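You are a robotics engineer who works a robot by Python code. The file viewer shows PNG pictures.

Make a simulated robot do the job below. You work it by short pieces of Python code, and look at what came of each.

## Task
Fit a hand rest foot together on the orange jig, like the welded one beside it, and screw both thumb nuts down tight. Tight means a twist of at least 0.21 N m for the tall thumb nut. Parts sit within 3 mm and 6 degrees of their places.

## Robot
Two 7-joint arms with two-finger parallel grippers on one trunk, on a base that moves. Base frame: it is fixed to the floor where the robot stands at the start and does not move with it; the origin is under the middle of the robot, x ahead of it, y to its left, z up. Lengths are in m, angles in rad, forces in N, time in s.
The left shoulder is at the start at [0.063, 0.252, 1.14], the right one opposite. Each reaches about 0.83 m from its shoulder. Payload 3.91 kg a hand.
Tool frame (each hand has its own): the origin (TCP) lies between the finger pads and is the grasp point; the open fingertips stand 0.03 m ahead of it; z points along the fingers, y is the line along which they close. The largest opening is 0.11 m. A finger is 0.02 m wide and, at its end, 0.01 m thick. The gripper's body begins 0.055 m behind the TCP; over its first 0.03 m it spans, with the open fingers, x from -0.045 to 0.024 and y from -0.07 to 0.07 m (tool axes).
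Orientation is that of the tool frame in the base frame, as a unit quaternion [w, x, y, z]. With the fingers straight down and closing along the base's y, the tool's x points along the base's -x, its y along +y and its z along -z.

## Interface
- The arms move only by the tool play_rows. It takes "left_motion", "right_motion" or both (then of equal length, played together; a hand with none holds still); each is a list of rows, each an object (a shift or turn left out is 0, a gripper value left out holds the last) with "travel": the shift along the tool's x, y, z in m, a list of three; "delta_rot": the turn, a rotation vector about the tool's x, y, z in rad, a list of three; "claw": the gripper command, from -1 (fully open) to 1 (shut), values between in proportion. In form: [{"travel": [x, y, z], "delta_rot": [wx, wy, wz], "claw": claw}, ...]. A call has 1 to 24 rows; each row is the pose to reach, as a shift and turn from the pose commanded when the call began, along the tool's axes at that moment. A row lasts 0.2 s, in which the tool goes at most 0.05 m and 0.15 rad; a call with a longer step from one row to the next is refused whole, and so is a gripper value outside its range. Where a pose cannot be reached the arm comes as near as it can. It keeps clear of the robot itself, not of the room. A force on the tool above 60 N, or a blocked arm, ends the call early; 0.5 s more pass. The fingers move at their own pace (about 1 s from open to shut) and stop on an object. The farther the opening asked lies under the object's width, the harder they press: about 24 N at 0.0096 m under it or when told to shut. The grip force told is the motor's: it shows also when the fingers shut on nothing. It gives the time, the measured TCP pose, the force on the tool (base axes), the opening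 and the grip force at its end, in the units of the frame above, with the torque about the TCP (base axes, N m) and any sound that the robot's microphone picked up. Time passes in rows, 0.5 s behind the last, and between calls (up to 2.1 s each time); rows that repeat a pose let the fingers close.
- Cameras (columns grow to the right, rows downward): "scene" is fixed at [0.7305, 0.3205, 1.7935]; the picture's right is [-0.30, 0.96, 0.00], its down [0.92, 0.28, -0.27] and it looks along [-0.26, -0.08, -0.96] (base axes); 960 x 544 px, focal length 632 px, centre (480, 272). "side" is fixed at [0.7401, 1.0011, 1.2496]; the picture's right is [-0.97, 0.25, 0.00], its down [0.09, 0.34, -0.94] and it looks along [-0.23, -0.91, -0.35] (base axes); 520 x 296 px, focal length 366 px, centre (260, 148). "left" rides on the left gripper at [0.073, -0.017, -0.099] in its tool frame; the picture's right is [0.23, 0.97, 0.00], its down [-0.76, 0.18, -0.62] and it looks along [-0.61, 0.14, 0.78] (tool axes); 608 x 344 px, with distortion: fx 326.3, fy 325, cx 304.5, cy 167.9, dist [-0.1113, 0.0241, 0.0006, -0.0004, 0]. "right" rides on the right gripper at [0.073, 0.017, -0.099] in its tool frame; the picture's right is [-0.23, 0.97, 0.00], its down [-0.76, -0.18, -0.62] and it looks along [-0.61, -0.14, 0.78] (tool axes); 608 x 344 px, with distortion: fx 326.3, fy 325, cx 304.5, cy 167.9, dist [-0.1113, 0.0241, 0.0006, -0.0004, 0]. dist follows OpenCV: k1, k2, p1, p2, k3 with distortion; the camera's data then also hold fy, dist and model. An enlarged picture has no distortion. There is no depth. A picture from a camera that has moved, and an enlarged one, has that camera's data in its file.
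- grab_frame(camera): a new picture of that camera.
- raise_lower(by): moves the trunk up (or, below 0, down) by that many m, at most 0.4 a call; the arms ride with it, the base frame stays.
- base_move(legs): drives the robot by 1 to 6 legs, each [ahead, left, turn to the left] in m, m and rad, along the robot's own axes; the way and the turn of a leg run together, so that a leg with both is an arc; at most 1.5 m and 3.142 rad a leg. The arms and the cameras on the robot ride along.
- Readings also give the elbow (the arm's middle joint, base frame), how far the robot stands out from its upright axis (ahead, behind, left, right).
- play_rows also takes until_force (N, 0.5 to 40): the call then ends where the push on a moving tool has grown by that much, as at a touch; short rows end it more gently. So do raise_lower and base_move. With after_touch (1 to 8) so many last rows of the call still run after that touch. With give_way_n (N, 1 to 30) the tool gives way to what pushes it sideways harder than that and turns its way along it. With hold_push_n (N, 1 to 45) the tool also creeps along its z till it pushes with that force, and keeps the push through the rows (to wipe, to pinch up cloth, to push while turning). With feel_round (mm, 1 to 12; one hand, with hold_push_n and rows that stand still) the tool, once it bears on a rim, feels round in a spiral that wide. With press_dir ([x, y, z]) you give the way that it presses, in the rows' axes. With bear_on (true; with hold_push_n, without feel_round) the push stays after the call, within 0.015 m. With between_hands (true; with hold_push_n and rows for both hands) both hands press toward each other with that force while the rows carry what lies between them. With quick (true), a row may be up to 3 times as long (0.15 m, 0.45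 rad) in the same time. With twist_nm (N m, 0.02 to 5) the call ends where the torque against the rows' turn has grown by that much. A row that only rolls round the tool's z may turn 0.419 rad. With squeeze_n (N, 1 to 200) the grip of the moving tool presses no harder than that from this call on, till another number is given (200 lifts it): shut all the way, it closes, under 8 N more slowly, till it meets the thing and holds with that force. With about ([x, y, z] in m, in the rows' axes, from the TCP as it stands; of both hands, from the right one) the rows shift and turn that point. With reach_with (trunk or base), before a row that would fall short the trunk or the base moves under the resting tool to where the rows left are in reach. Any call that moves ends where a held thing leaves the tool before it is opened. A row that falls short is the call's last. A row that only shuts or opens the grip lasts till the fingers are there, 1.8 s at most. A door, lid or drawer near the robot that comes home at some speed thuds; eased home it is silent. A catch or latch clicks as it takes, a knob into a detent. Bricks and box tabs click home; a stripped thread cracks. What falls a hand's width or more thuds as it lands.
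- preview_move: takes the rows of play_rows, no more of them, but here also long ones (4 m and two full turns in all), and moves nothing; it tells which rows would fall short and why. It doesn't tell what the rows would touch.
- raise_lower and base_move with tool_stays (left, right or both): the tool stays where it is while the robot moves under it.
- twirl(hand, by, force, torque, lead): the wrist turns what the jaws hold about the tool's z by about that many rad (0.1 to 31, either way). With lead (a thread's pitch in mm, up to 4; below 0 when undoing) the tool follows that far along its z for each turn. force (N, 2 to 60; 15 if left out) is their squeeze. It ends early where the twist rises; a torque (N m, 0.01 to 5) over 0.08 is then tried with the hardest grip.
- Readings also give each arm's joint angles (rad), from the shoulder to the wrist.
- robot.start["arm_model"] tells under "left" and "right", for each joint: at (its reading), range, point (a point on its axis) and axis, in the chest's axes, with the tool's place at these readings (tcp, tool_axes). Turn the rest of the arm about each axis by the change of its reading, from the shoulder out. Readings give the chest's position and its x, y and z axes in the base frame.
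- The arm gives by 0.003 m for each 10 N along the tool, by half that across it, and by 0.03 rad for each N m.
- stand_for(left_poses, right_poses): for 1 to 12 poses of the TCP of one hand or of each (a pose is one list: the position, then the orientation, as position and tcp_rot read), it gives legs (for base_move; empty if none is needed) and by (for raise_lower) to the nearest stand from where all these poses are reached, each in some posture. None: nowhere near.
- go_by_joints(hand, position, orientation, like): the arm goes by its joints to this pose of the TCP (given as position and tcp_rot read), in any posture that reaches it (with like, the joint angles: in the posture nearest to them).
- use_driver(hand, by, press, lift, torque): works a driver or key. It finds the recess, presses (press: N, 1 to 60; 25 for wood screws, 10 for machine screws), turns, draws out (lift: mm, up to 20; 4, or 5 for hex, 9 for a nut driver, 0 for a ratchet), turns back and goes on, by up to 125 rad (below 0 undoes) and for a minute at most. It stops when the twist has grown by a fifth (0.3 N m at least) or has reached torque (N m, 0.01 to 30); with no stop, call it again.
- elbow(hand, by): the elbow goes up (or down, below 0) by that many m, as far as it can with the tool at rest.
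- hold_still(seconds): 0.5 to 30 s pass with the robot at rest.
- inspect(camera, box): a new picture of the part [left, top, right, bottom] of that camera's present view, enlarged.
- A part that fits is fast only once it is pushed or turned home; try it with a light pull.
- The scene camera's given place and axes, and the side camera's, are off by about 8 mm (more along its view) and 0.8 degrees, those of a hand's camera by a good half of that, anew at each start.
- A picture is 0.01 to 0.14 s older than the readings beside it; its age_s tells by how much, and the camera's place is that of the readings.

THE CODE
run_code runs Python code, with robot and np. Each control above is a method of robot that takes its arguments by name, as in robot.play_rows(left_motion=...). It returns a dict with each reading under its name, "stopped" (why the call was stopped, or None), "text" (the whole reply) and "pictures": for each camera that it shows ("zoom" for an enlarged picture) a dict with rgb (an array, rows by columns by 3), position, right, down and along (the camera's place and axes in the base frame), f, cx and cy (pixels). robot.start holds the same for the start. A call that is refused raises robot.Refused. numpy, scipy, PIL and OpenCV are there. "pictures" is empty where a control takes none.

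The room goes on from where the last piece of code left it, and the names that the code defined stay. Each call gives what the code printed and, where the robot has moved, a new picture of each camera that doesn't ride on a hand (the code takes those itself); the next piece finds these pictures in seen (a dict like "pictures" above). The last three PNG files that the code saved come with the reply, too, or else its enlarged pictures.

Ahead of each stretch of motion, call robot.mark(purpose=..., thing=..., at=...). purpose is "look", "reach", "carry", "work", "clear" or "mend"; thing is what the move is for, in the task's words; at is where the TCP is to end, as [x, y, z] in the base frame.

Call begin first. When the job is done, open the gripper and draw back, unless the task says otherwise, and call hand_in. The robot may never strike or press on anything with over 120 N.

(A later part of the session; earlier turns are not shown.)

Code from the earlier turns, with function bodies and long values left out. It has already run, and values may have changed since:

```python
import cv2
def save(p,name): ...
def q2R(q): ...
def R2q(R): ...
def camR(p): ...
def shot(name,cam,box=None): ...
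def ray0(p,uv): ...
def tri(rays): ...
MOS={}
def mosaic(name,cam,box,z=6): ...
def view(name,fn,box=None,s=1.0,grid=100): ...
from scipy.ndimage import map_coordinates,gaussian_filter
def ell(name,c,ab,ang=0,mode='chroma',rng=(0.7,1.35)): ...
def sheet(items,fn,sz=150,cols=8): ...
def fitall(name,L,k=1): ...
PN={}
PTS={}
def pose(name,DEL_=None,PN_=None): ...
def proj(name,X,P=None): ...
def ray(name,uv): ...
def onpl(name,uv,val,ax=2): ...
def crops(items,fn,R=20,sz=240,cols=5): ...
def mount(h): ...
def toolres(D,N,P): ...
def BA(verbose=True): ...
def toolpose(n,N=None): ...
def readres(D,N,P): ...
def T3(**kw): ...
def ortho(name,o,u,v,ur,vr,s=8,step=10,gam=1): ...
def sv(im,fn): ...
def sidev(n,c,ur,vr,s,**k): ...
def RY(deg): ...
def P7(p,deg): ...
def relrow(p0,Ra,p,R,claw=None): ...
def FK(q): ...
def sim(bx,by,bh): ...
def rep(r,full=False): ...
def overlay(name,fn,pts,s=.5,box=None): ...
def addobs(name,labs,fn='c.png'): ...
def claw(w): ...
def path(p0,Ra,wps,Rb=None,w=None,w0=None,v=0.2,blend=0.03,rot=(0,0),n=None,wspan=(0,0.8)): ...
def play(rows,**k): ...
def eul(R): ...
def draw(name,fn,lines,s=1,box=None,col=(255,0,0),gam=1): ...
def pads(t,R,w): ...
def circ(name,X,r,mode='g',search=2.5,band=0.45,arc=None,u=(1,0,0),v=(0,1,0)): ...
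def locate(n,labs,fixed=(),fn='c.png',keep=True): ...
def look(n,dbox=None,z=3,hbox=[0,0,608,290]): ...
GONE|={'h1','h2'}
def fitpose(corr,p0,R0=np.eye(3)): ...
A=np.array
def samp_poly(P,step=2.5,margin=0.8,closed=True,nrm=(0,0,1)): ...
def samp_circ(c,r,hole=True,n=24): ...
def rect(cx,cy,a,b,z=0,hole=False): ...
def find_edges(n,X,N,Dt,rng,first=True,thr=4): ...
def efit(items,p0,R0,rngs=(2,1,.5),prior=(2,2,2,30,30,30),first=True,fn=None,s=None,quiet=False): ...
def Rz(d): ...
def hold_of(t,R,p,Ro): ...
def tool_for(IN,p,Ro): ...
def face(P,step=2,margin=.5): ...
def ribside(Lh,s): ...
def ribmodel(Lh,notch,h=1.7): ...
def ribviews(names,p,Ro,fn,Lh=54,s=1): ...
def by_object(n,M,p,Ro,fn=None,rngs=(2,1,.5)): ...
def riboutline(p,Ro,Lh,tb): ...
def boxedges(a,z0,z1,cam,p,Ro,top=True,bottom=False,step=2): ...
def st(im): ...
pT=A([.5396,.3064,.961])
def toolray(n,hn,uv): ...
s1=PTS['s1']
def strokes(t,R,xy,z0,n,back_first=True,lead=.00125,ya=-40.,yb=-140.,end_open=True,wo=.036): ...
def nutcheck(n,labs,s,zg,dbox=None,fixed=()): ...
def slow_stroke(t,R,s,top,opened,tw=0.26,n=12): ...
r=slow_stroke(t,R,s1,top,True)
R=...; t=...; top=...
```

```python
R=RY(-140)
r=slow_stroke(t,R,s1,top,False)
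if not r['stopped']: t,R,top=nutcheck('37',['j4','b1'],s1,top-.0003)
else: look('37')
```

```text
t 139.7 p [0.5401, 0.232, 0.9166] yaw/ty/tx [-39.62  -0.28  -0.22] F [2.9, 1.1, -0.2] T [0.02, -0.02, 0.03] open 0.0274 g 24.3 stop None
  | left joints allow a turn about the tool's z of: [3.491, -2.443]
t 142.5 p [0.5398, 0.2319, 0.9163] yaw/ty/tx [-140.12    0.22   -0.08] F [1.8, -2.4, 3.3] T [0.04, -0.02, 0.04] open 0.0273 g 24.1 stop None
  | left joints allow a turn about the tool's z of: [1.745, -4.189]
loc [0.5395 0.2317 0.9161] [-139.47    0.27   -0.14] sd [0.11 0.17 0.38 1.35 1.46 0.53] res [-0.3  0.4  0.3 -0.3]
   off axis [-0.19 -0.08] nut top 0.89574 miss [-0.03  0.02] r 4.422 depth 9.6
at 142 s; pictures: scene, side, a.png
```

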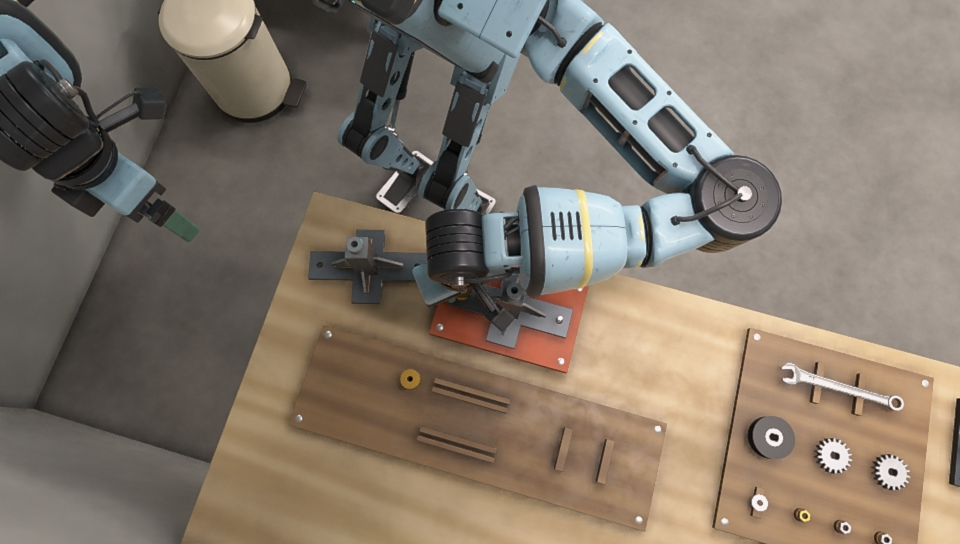

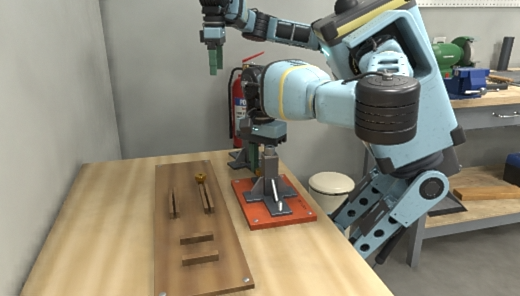

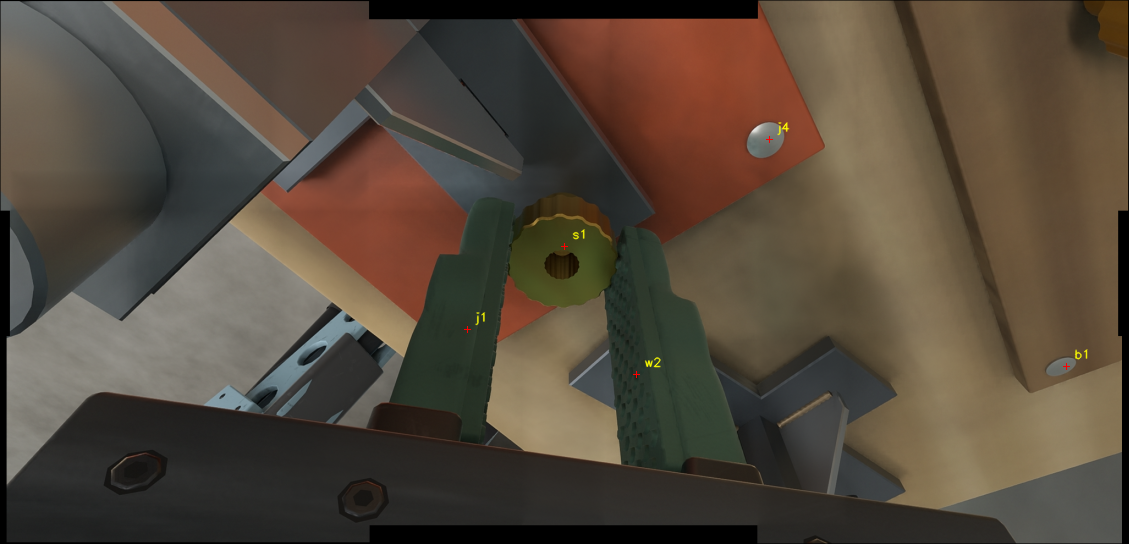

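```python
R=RY(-140)
r=slow_stroke(t,R,s1,top,False,n=16)
if not r['stopped']: t,R,top=nutcheck('37',['j4','b1'],s1,top-.0003)
else: look('37')
```

```text
t 145.2 p [0.5412, 0.2324, 0.9177] yaw/ty/tx [-39.62   0.26  -0.39] F [0.4, 0.6, -0.8] T [-0.08, 0.04, 0.03] open 0.0267 g 23.4 stop None
  | left joints allow a turn about the tool's z of: [3.491, -2.443]
t 146.8 p [0.5413, 0.2325, 0.9175] yaw/ty/tx [-65.5    0.03  -0.25] F [-0.4, 0.2, -0.4] T [0.05, -0.04, -0.11] open 0.0267 g 23.9 stop stopped in row 5 (left hand): the torque grew by the amount asked; the commanded pose is now the measured one
  | left joints allow a turn about the tool's z of: [2.967, -2.793] | stopped in row 5 (left hand): the torque grew by the amount asked; the commanded pose is now the measured one
at 147 s; pictures: scene, side, a.png
```

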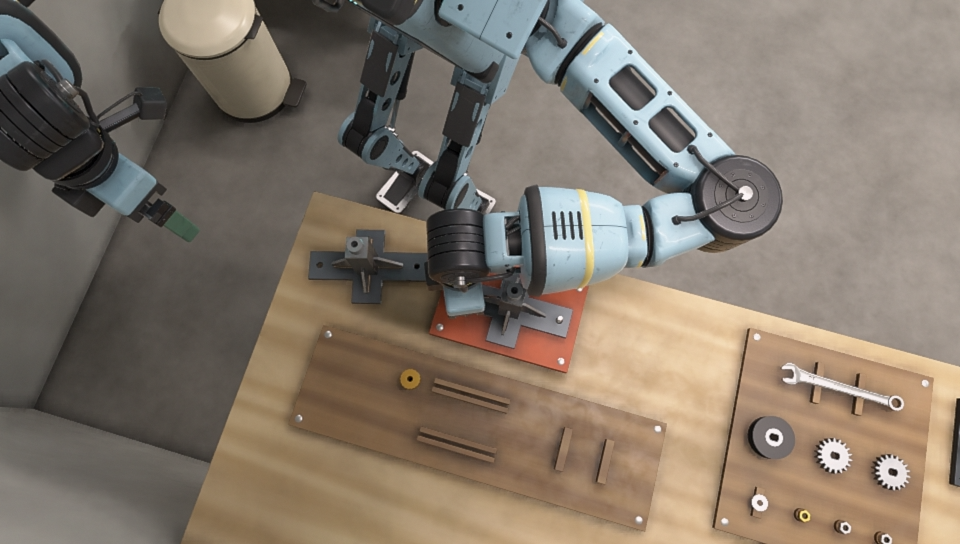

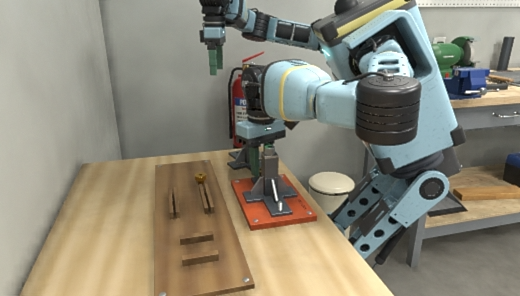

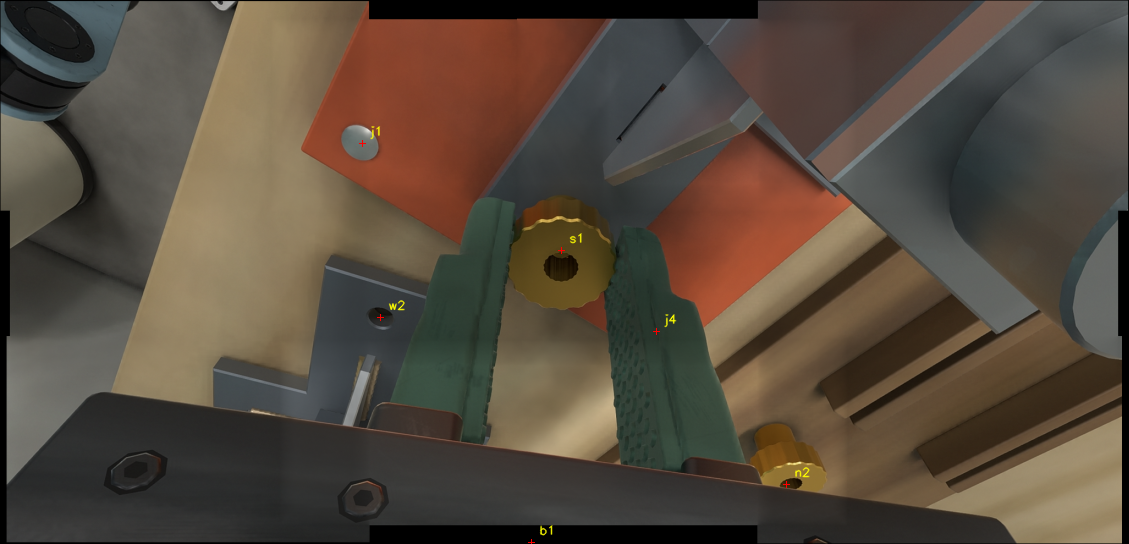

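```python
def knurl(n,s,z):
    """angle of the 18 knurls, in degrees modulo 20"""
    X,rr,e,im=circ(n,A([s[0],s[1],z]),4.37,search=3);th=np.radians(np.arange(0,360,.5));rs=np.linspace(12.6,14.6,30)/1000
    Q=X+np.stack([np.cos(th),np.sin(th),0*th],1)[:,None]*rs[None,:,None];uv=proj(n,Q).astype(np.float32)-.5
    P=cv2.remap(MOS[n]['rgb'],uv[...,0],uv[...,1],cv2.INTER_CUBIC).astype(float);g=(P[...,1]-P[...,2]).mean(1)
    o=pose(n)[0]-X;far=(np.cos(th-np.arctan2(o[1],o[0]))<-.5);g=g-gaussian_filter(g,30,mode='wrap')
    c=(g*np.exp(1j*18*th))[far].sum();return round(np.degrees(np.angle(c))/18%20,2),round(abs(c)/far.sum(),2)
t,R,top=nutcheck('37',['j1','w2'],s1,.8957);print(knurl('L37',s1,top))
r=play([{'delta_rot':[0,0,a],'claw':1} for a in(.008,.016,.024,.024,.024)],twist_nm=0.6)
t,R,top=nutcheck('38',['j1','w2'],s1,.8957);print(knurl('L38',s1,top))
```

```text
loc [0.5393 0.2325 0.9166] [-65.46   0.09  -0.21] sd [0.11 0.19 0.31 1.39 1.49 1.08] res [-0.   0.3 -0.1 -0.2]
   off axis [-0.29  0.77] nut top 0.89589 miss [0.08 0.06] r 4.422 depth 9.3
(np.float64(9.28), np.float64(2.41))
t 148.3 p [0.5413, 0.2326, 0.9175] yaw/ty/tx [-66.33   0.19  -0.29] F [0.4, 0.7, -1.1] T [-0.01, -0.03, 0.23] open 0.0267 g 23.9 stop None
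  | left joints allow a turn about the tool's z of: [2.967, -2.793]
loc [0.5393 0.2325 0.9167] [-66.37   0.05  -0.12] sd [0.11 0.19 0.3  1.39 1.5  1.1 ] res [ 0.1  0.1 -0.3 -0.2]
   off axis [-0.3   0.76] nut top 0.89605 miss [0.03 0.02] r 4.435 depth 9.3
(np.float64(8.75), np.float64(2.35))
at 148 s; pictures: scene, side, a.png
```

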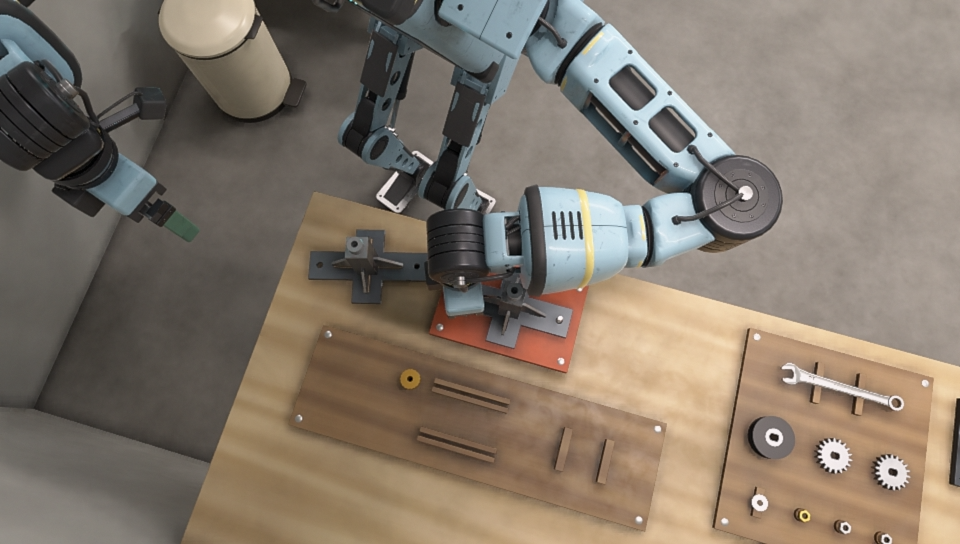

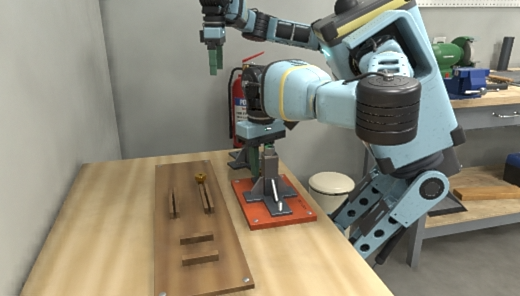

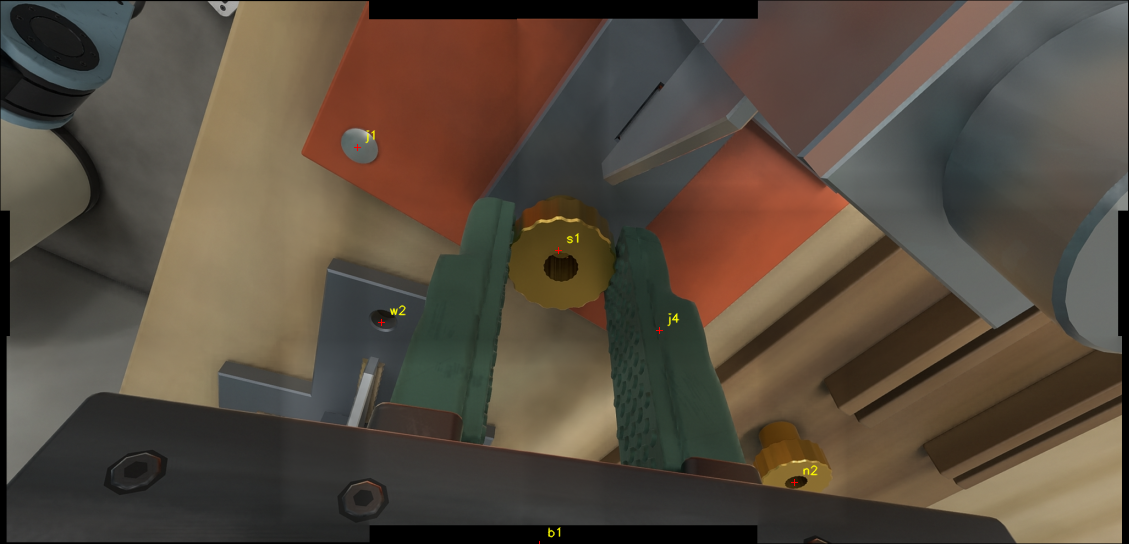

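```python
r=play([{'delta_rot':[0,0,a],'claw':1} for a in(.015,.03,.045,.045,.045)],twist_nm=0.3)
t,R,top=nutcheck('38',['j1','w2'],s1,.8957);print(knurl('L38',s1,top))
```

```text
t 149.4 p [0.5413, 0.2326, 0.9175] yaw/ty/tx [-68.81   0.03  -0.25] F [-0.5, -0.4, 2.6] T [0.0, 0.01, 0.26] open 0.0269 g 23.9 stop None
  | left joints allow a turn about the tool's z of: [2.967, -2.967]
loc [0.5394 0.2326 0.9165] [-68.85   0.1   -0.19] sd [0.11 0.19 0.3  1.38 1.48 1.09] res [ 0.1  0.2 -0.1 -0.2]
   off axis [-0.24  0.82] nut top 0.89588 miss [0.08 0.05] r 4.421 depth 9.4
(np.float64(8.39), np.float64(2.37))
at 149 s; pictures: scene, side, a.png
```

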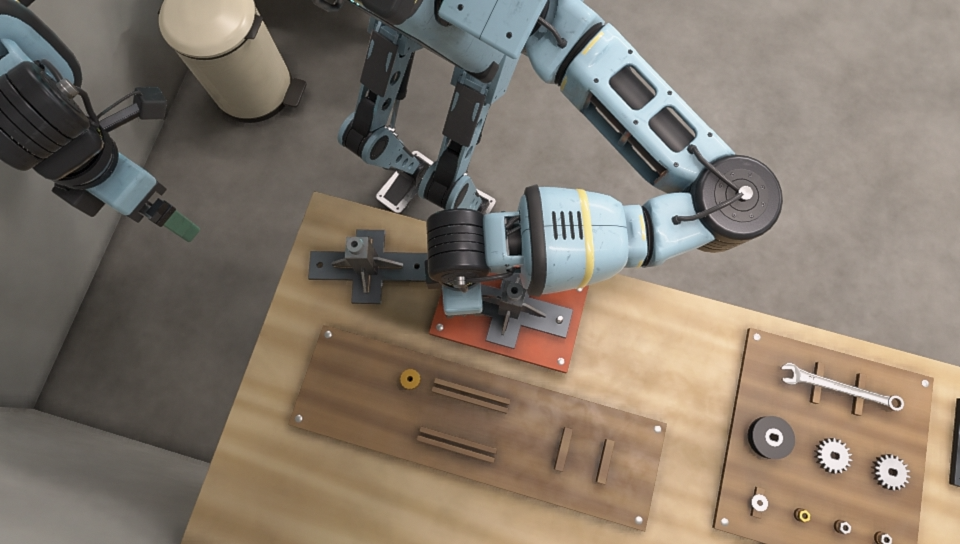

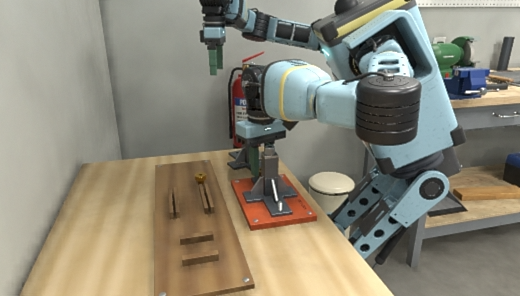

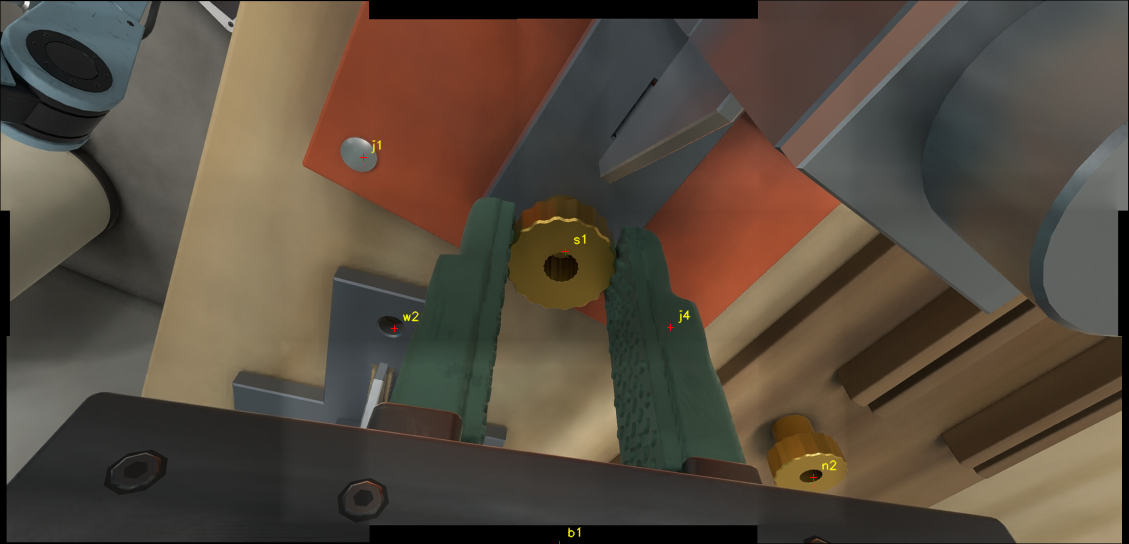

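```python
r=robot.hold_still(seconds=1.0);rep(r)
```

```text
t 150.4 p [0.5413, 0.2326, 0.9175] yaw/ty/tx [-68.97   0.04  -0.25] F [0.2, 0.3, 3.8] T [-0.01, 0.04, 0.21] open 0.0269 g 23.9 stop None
at 150 s; pictures: scene, side
```

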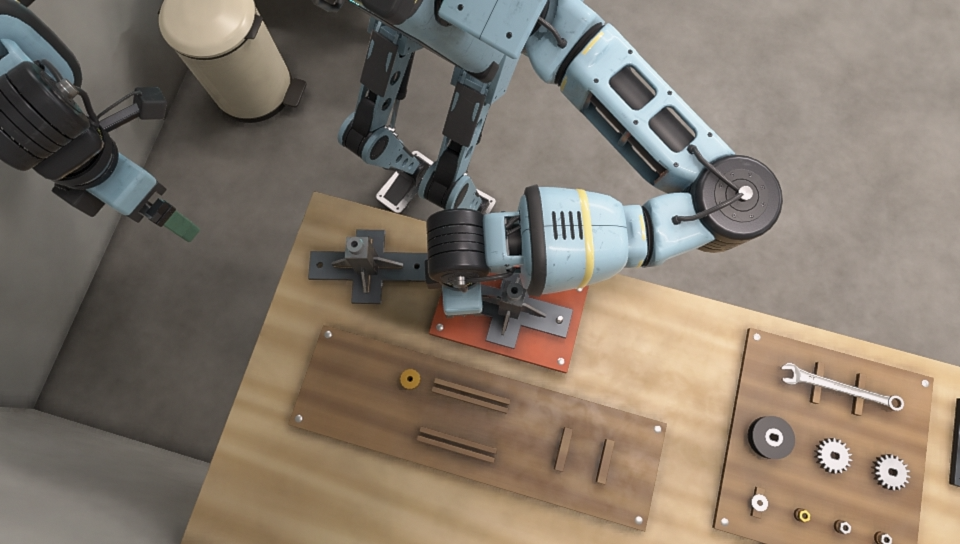

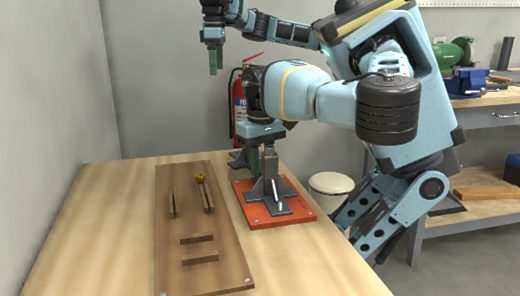

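```python
r=play([{'travel':[0,0,-.0005*f],'delta_rot':[0,0,.6*f],'claw':1} for f in np.arange(1,6)/5],twist_nm=0.16)
t,R,top=nutcheck('39',['j1','w2'],s1,.8957);print(knurl('L39',s1,top))
```

```text
t 151.9 p [0.5416, 0.2329, 0.9176] yaw/ty/tx [-94.78   0.01  -0.16] F [0.0, 0.1, 0.8] T [-0.07, -0.02, -0.08] open 0.0263 g 24.4 stop stopped in row 5 (left hand): the torque grew by the amount asked; the commanded pose is now the measured one
  | left joints allow a turn about the tool's z of: [2.443, -3.316] | stopped in row 5 (left hand): the torque grew by the amount asked; the commanded pose is now the measured one
loc [0.5391 0.231  0.9146] [-95.46   0.13  -0.12] sd [0.26 0.72 0.53 1.47 1.48 7.58] res [  3.5   0.4 -13.6  -0.3]
   off axis [-0.51 -0.75] nut top 0.8965 miss [-0.78 -0.09] r 4.347 depth 11.8
(np.float64(4.26), np.float64(1.48))
at 152 s; pictures: scene, side, a.png
```

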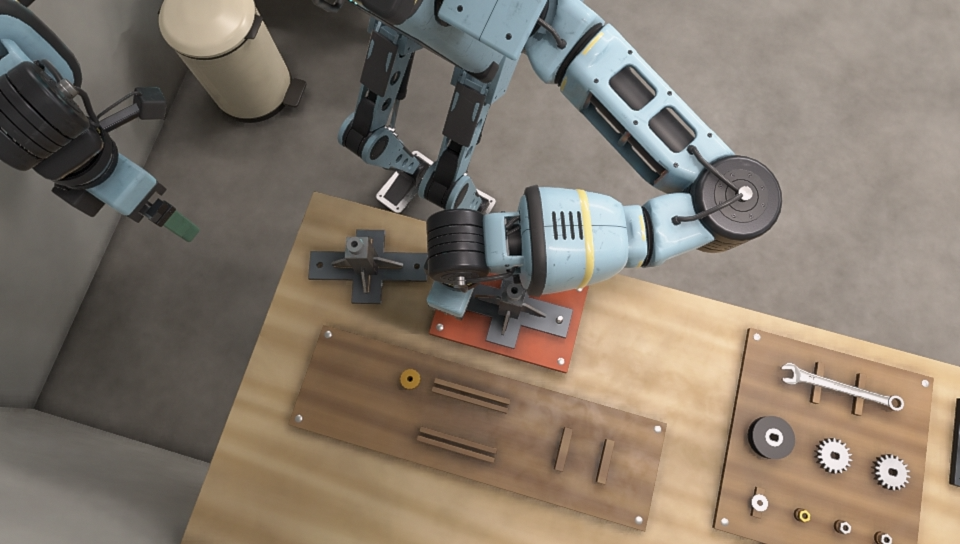

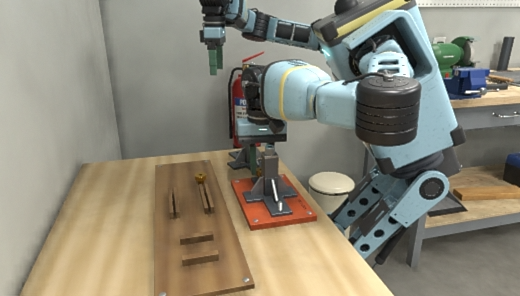

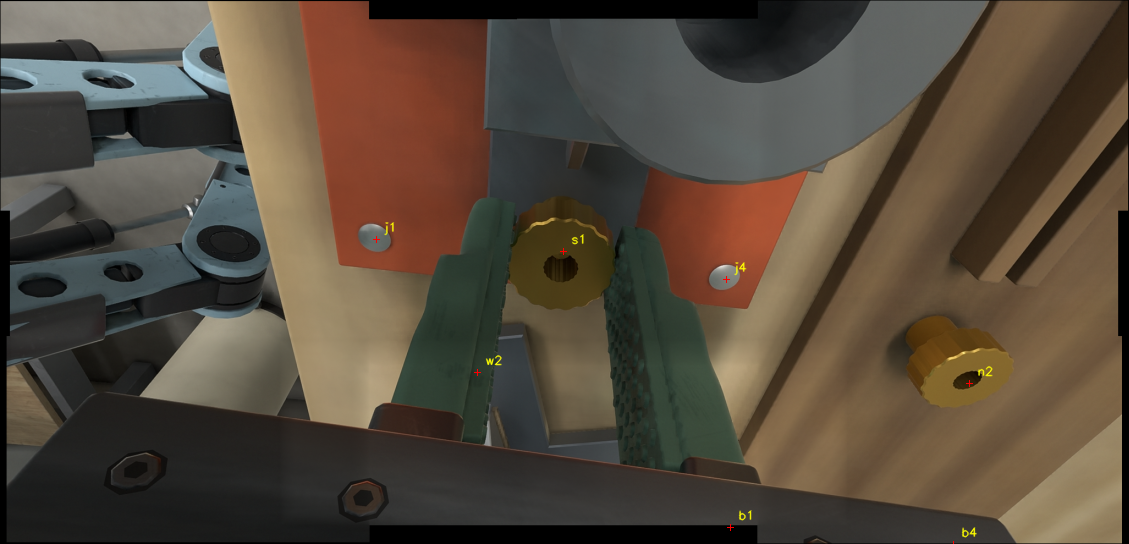

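```python
t,R,top=nutcheck('39',['j1','j4','n2'],s1,.8957);K1=knurl('L39',s1,top);print(K1)
robot.mark(purpose='clear',thing='first thumb nut',at=[float(t[0]),float(t[1]),0.95])
r=play([{'claw':claw(.038)}])
n2=PTS['n2'];pre=A([n2[0],n2[1],0.924])
rows=path(t,R,[[t[0],t[1],.955],[n2[0],n2[1],.95],pre],RY(-40),w=0.044,w0=.038,wspan=(.2,.7),v=.12,blend=.018,rot=(.035,.015));print(len(rows),robot.preview_move(left_motion=rows)['text'])
robot.mark(purpose='reach',thing='second thumb nut',at=[float(n2[0]),float(n2[1]),0.9045])
r=play(rows);print(pre,r['left_elbow'],r['left_joint angles'])
look('40',[160,80,325,232]);view('D40','b.png');
```

```text
loc [0.5397 0.2328 0.9165] [-94.84   0.05  -0.1 ] sd [0.11 0.11 0.12 1.47 1.05 0.79] res [ 0.2 -0.1 -0.2 -0.4 -0.   0.5]
   off axis [0.08 1.04] nut top 0.89585 miss [0.01 0.  ] r 4.409 depth 9.3
(np.float64(5.03), np.float64(1.39))
t 152.4 p [0.5416, 0.2329, 0.9176] yaw/ty/tx [-94.78   0.01  -0.16] F [0.2, 0.4, 0.0] T [-0.01, 0.01, 0.03] open 0.0376 g 0.0 stop None
  | left joints allow a turn about the tool's z of: [2.443, -3.316]
13 every row is in reach
t 155.5 p [0.6819, 0.1966, 0.9253] yaw/ty/tx [-39.88   0.    -0.  ] F [-0.7, -0.2, -0.4] T [0.01, 0.0, -0.03] open 0.0437 g 0.0 stop None
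  | left joints allow a turn about the tool's z of: [3.316, -2.793]
[0.682  0.1983 0.924 ] [0.4908, 0.4336, 1.0652] [1.55, 1.042, -1.007, 1.819, 1.37, -1.758, 0.291]
at 155 s; pictures: scene, side, a.png, b.png
```

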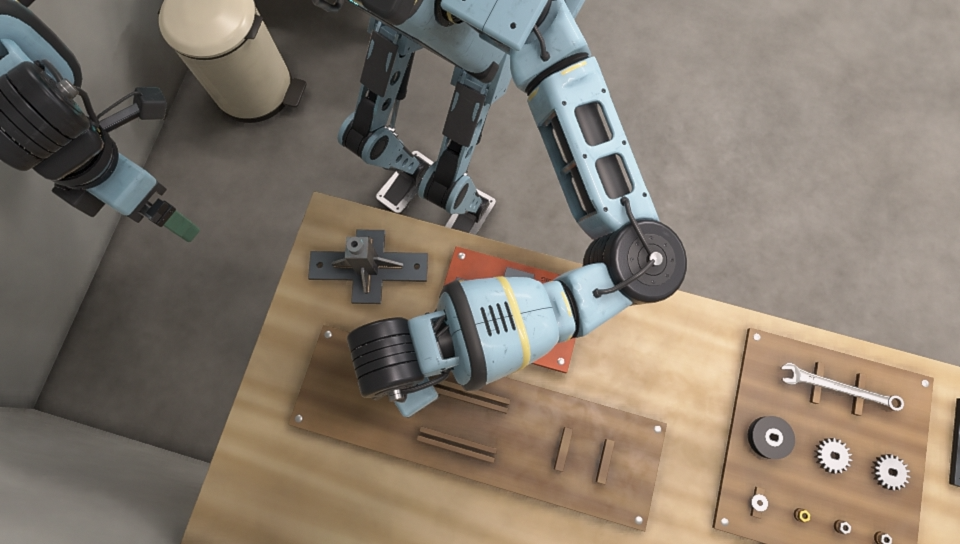

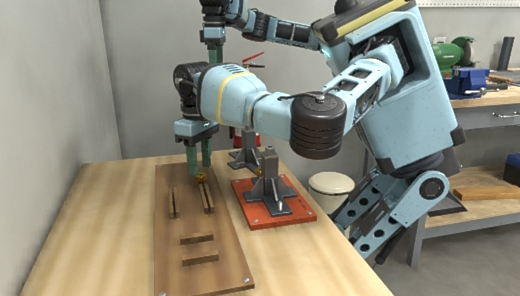

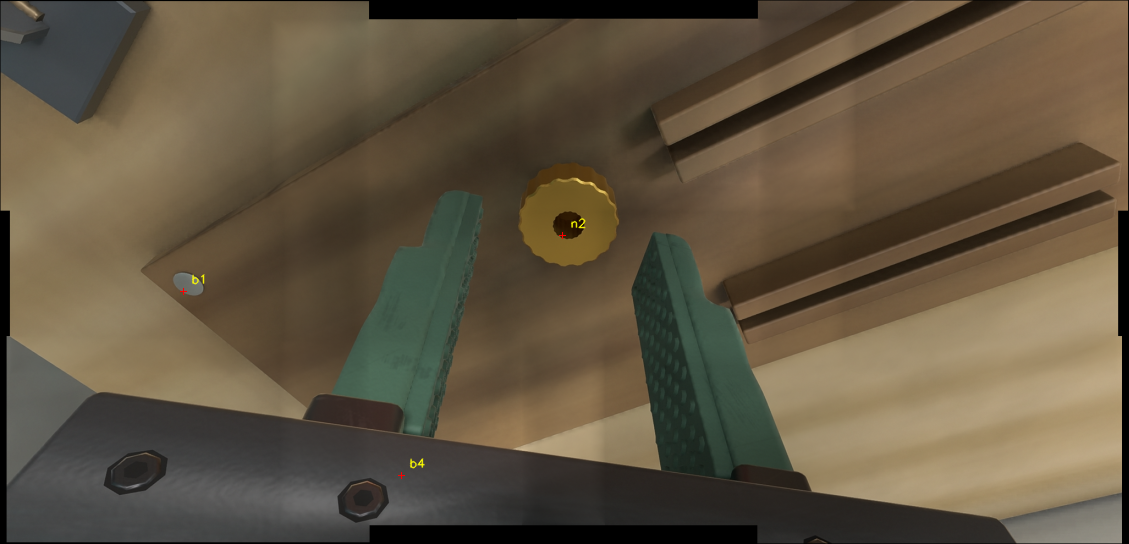

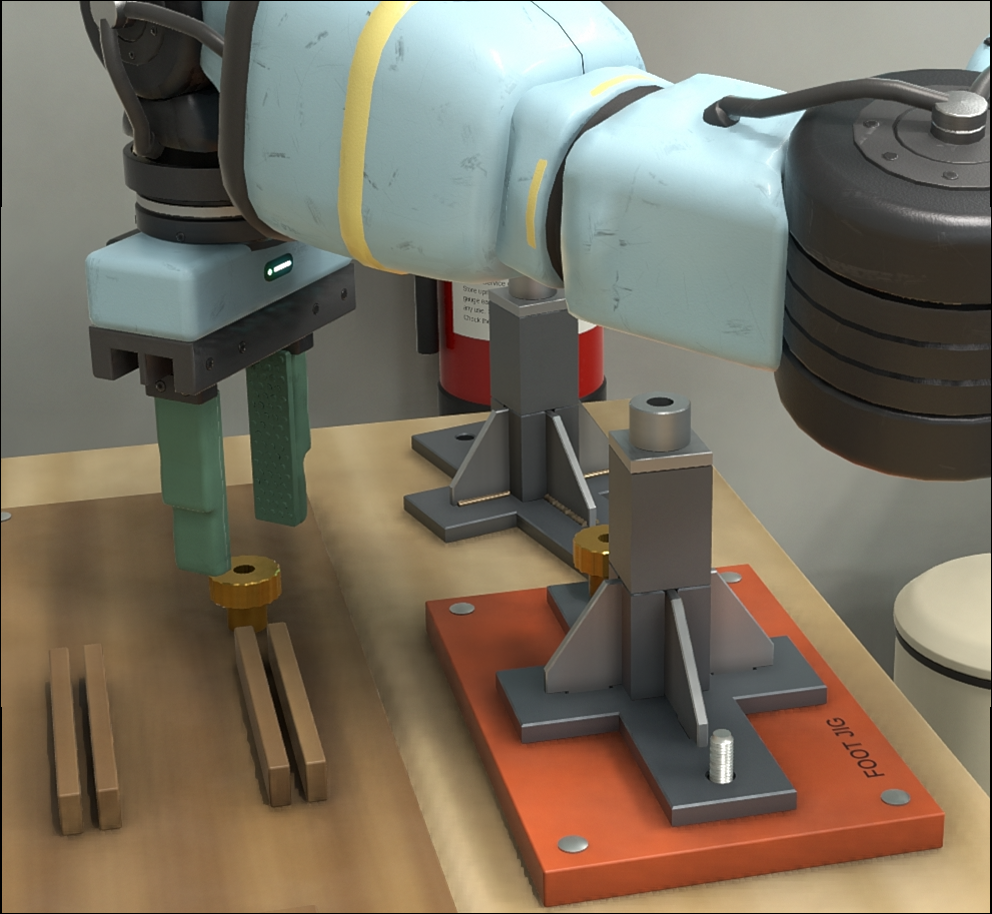

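```python
def prealign(n):
    PN.pop(n,None);PN[n]=np.r_[(A(MOS[n]['r']['left_position'])-[.0008,-.0003,.0008]-toolpose(n)[0])*.7,0,0,0]
prealign('L40');t,R=locate('L40',['b1','n2'],['D40'],keep=False,fn='c.png')
tg=A([n2[0]-.0003,n2[1]-.0002,.9038]);print((tg-t)*1000)
assert np.linalg.norm((tg-t)[:2])<.004
rows=path(t,R,[tg],RY(-40),w=.037,v=.04);rows.append(dict(rows[-1],claw=1))
r=play(rows);print(r['left_elbow'])
look('41',[160,100,250,200]);prealign('L41');t,R=locate('L41',['b1'],['D41'],keep=False,fn=None)
X,rr,e,im=circ('L41',n2,4.37);print(X,rr);IN=hold_of(t,R,X,np.eye(3));print(IN[0]*1000);GONE.add('n2')
```

```text
loc [0.6814 0.1965 0.9244] [-39.88   0.04   0.05] sd [0.08 0.1  0.11 0.7  1.   0.72] res [-0.1 -0.2 -0.   0.5  0.1  0.2  0.5  0.1 -0.5 -0.5]
[  0.3082   1.6058 -20.6011]
t 157.0 p [0.683, 0.1988, 0.9055] yaw/ty/tx [-39.88   0.    -0.  ] F [0.0, -1.1, -0.7] T [-0.02, -0.03, 0.0] open 0.0267 g 24.0 stop None
  | left joints allow a turn about the tool's z of: [3.142, -2.793]
[0.4876, 0.4365, 1.058]
loc [0.6828 0.2005 0.9033] [-39.91   0.08   0.01] sd [0.11 0.51 0.29 1.01 1.36 1.06] res [ 0.   0.1 -0.3 -0.1  0.3 -0.3]
[0.6833 0.2002 0.884 ] 4.403278166229624
[-0.5593  0.0956 19.3648]
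at 157 s; pictures: scene, side, c.png, a.png
```

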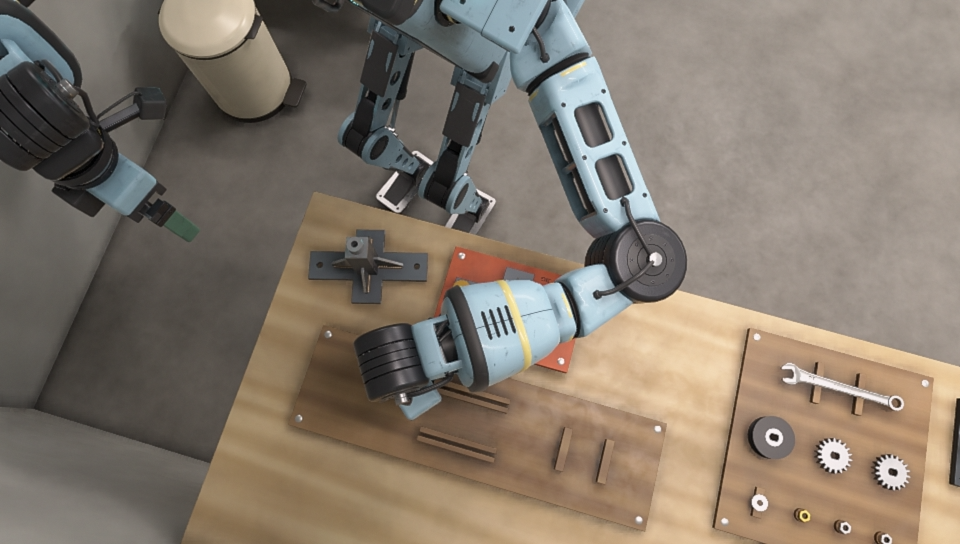

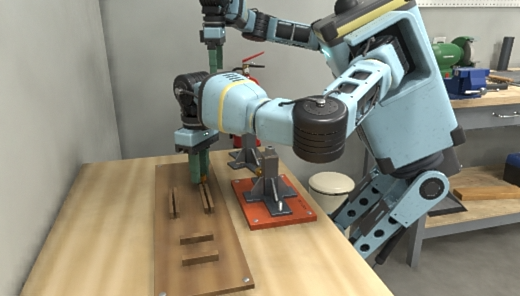

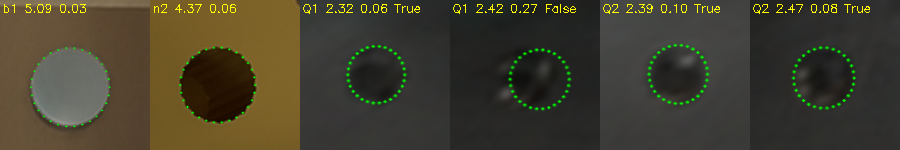

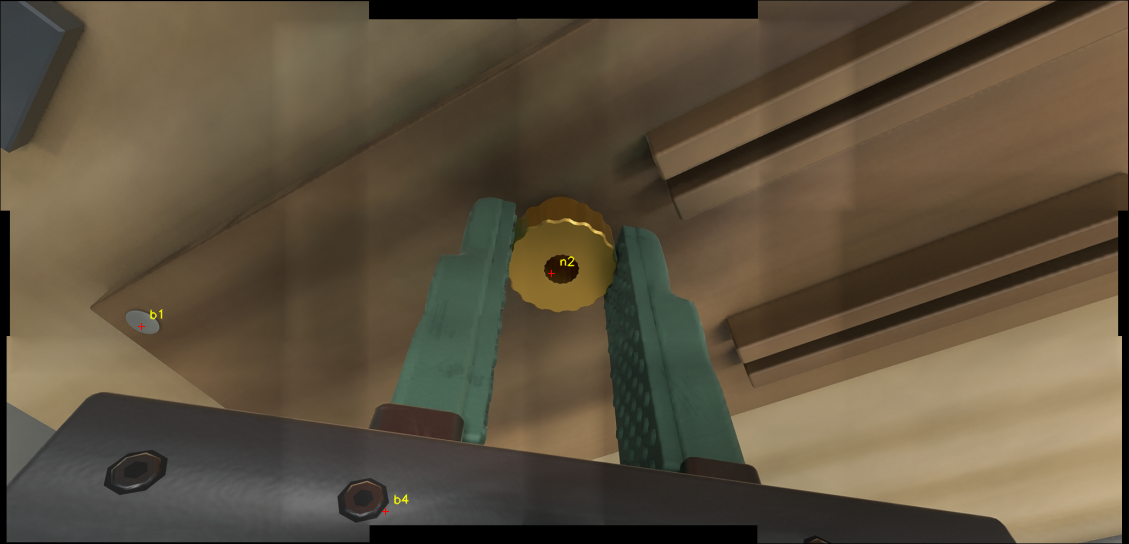

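```python
s2=PTS['s2'];IN=(A([-.0008,0,.0198]),IN[1]);tg=A([s2[0],s2[1],.9372])-RY(-40)@[IN[0][0],0,0]
rows=path(t,R,[[t[0],t[1],.955],[.60,.384,.962],[tg[0],tg[1],.96],tg],RY(-40),v=0.13,blend=.025);print(len(rows),robot.preview_move(left_motion=rows)['text'])
print('nearest to tube',min(np.linalg.norm((t+R@x['travel']-pT)[:2]) for x in rows))
robot.mark(purpose='carry',thing='second thumb nut',at=[float(tg[0]),float(tg[1]),0.921])
r=play(rows);print(tg,r['left_elbow'],r['left_joint angles'])
look('42',[220,90,325,232]);view('D42','b.png',s=1.3);
```

```text
18 every row is in reach
nearest to tube 0.07397953574547644
t 161.0 p [0.5378, 0.3798, 0.9371] yaw/ty/tx [-39.88   0.04  -0.11] F [-0.8, 0.7, -0.7] T [0.0, 0.03, -0.02] open 0.0267 g 24.2 stop None
  | left joints allow a turn about the tool's z of: [2.967, -2.967]
[0.5375 0.3803 0.9372] [0.2866, 0.5484, 1.1916] [1.417, 1.873, -1.119, 2.234, 1.621, -1.353, -0.002]
at 161 s; pictures: scene, side, a.png, b.png
```

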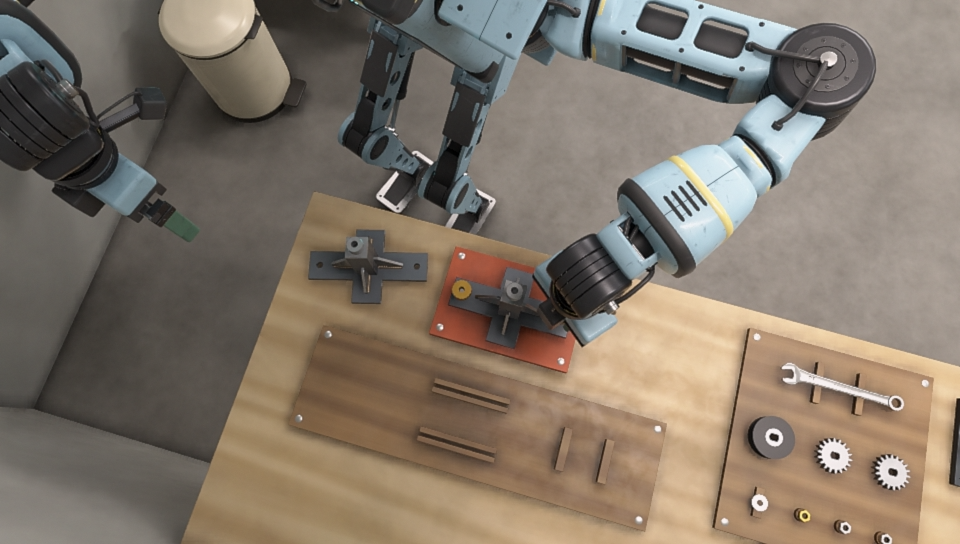

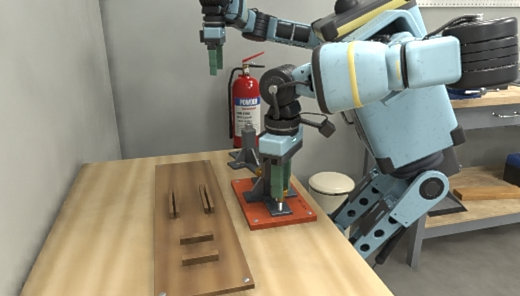

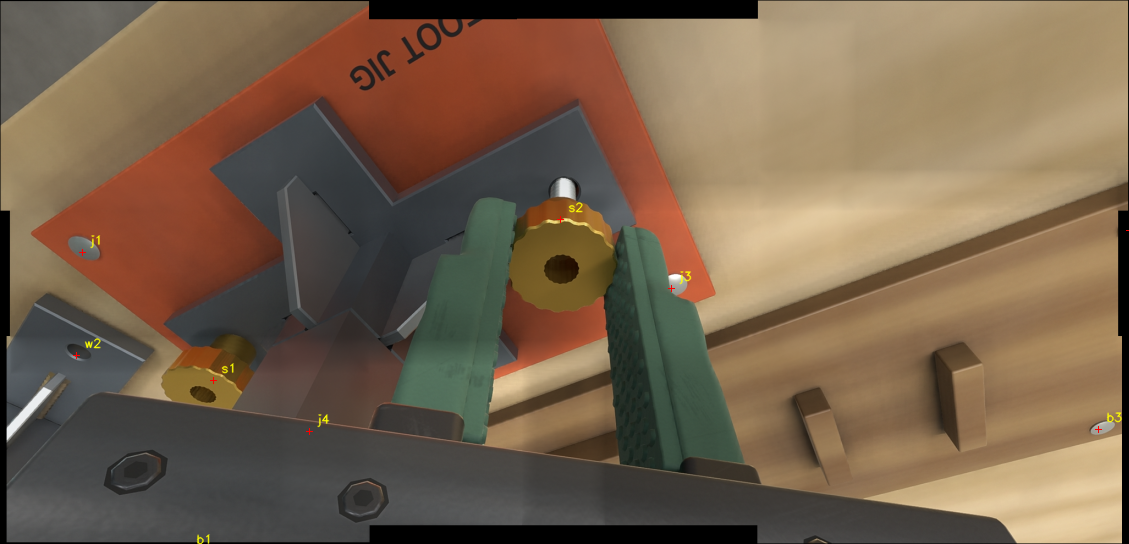

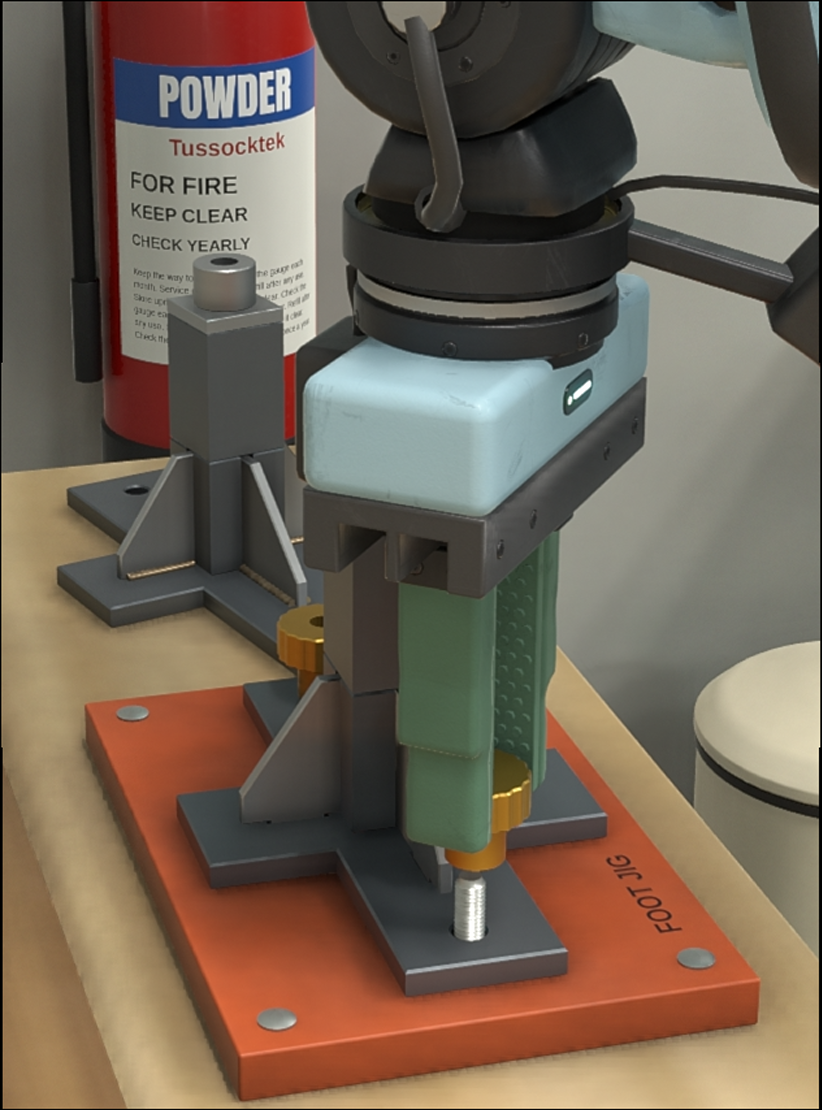

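```python
PTS['nA']=A([s1[0],s1[1],.8959])
t,R=locate('L42',['j1','b3','nA'],['D42'],keep=False,fn='c.png')
X,rr,e,im=circ('L42',t+R@IN[0],4.37);print(R.T@(X-t)*1000,rr)
nb=X+R[:,2]*.025;print('nut bottom - stud top',(nb-s2)*1000)
sv(sidev('D42',s2,(-20,20),(-38,20),14,step=2),'a.png')
```

```text
loc [0.5369 0.3801 0.9364] [-39.89   0.12   0.04] sd [0.07 0.19 0.09 0.59 0.58 0.47] res [ 0.  -0.5  0.1 -0.1 -0.4  0.5  0.4 -0.3  0.6 -0.5  0.8 -0.2]
[-0.8438  0.1607 19.7998] 4.432124125817417
nut bottom - stud top [-0.499  -0.0899  4.7203]
at 161 s; pictures: c.png, a.png
```

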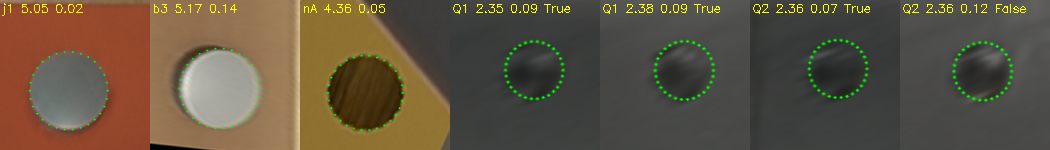

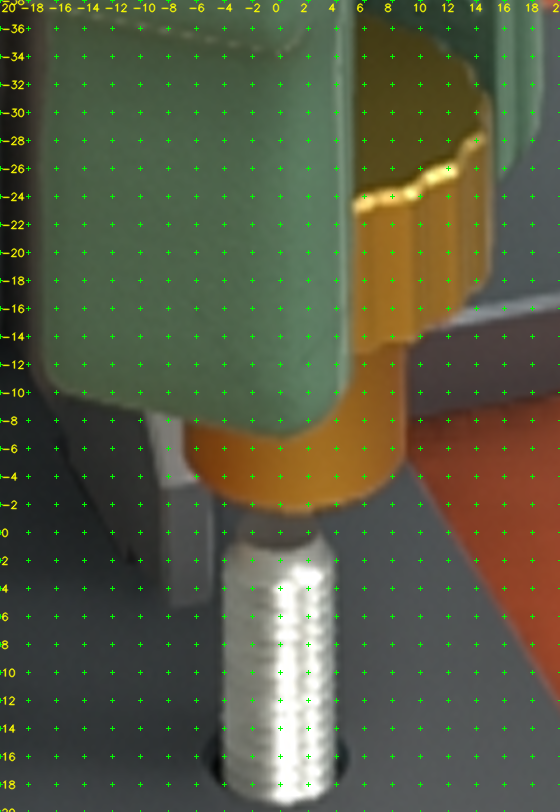

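```python
c=A([.0008,-.0001,0])
r=play(path(t,R,[t+c+[0,0,-.003],t+c+[0,0,-.0175]],v=0.010,blend=.001),until_force=3)
t,R,top=nutcheck('43',['j1','b3','nA'],s2,.901,[240,130,320,225],['D43'])
sv(sidev('D43',s2,(-20,20),(-30,24),12,step=2),'b.png')
```

```text
t 164.4 p [0.5378, 0.3805, 0.9212] yaw/ty/tx [-39.88   0.    -0.  ] F [1.4, -2.3, 0.1] T [-0.05, -0.03, 0.01] open 0.0267 g 24.4 stop stopped in row 13 (left hand): the force on the tool changed by as much as was asked; the commanded pose now lies on the row's line, as far along as the tool got
  | left joints allow a turn about the tool's z of: [2.967, -2.967] | stopped in row 13 (left hand): the force on the tool changed by as much as was asked; the commanded pose now lies on the row's line, as far along as the tool got
loc [0.5364 0.3773 0.9192] [-39.53  -0.23   0.38] sd [0.12 0.36 0.14 1.57 1.26 0.8 ] res [  0.3   2.5   0.3   0.1  -1.6 -20.6   1.8  -1.5]
   off axis [-1.59 -2.37] nut top 0.90014 miss [-1.34 -2.69] r 4.351 depth 10.9
at 164 s; pictures: scene, side, a.png, b.png
```

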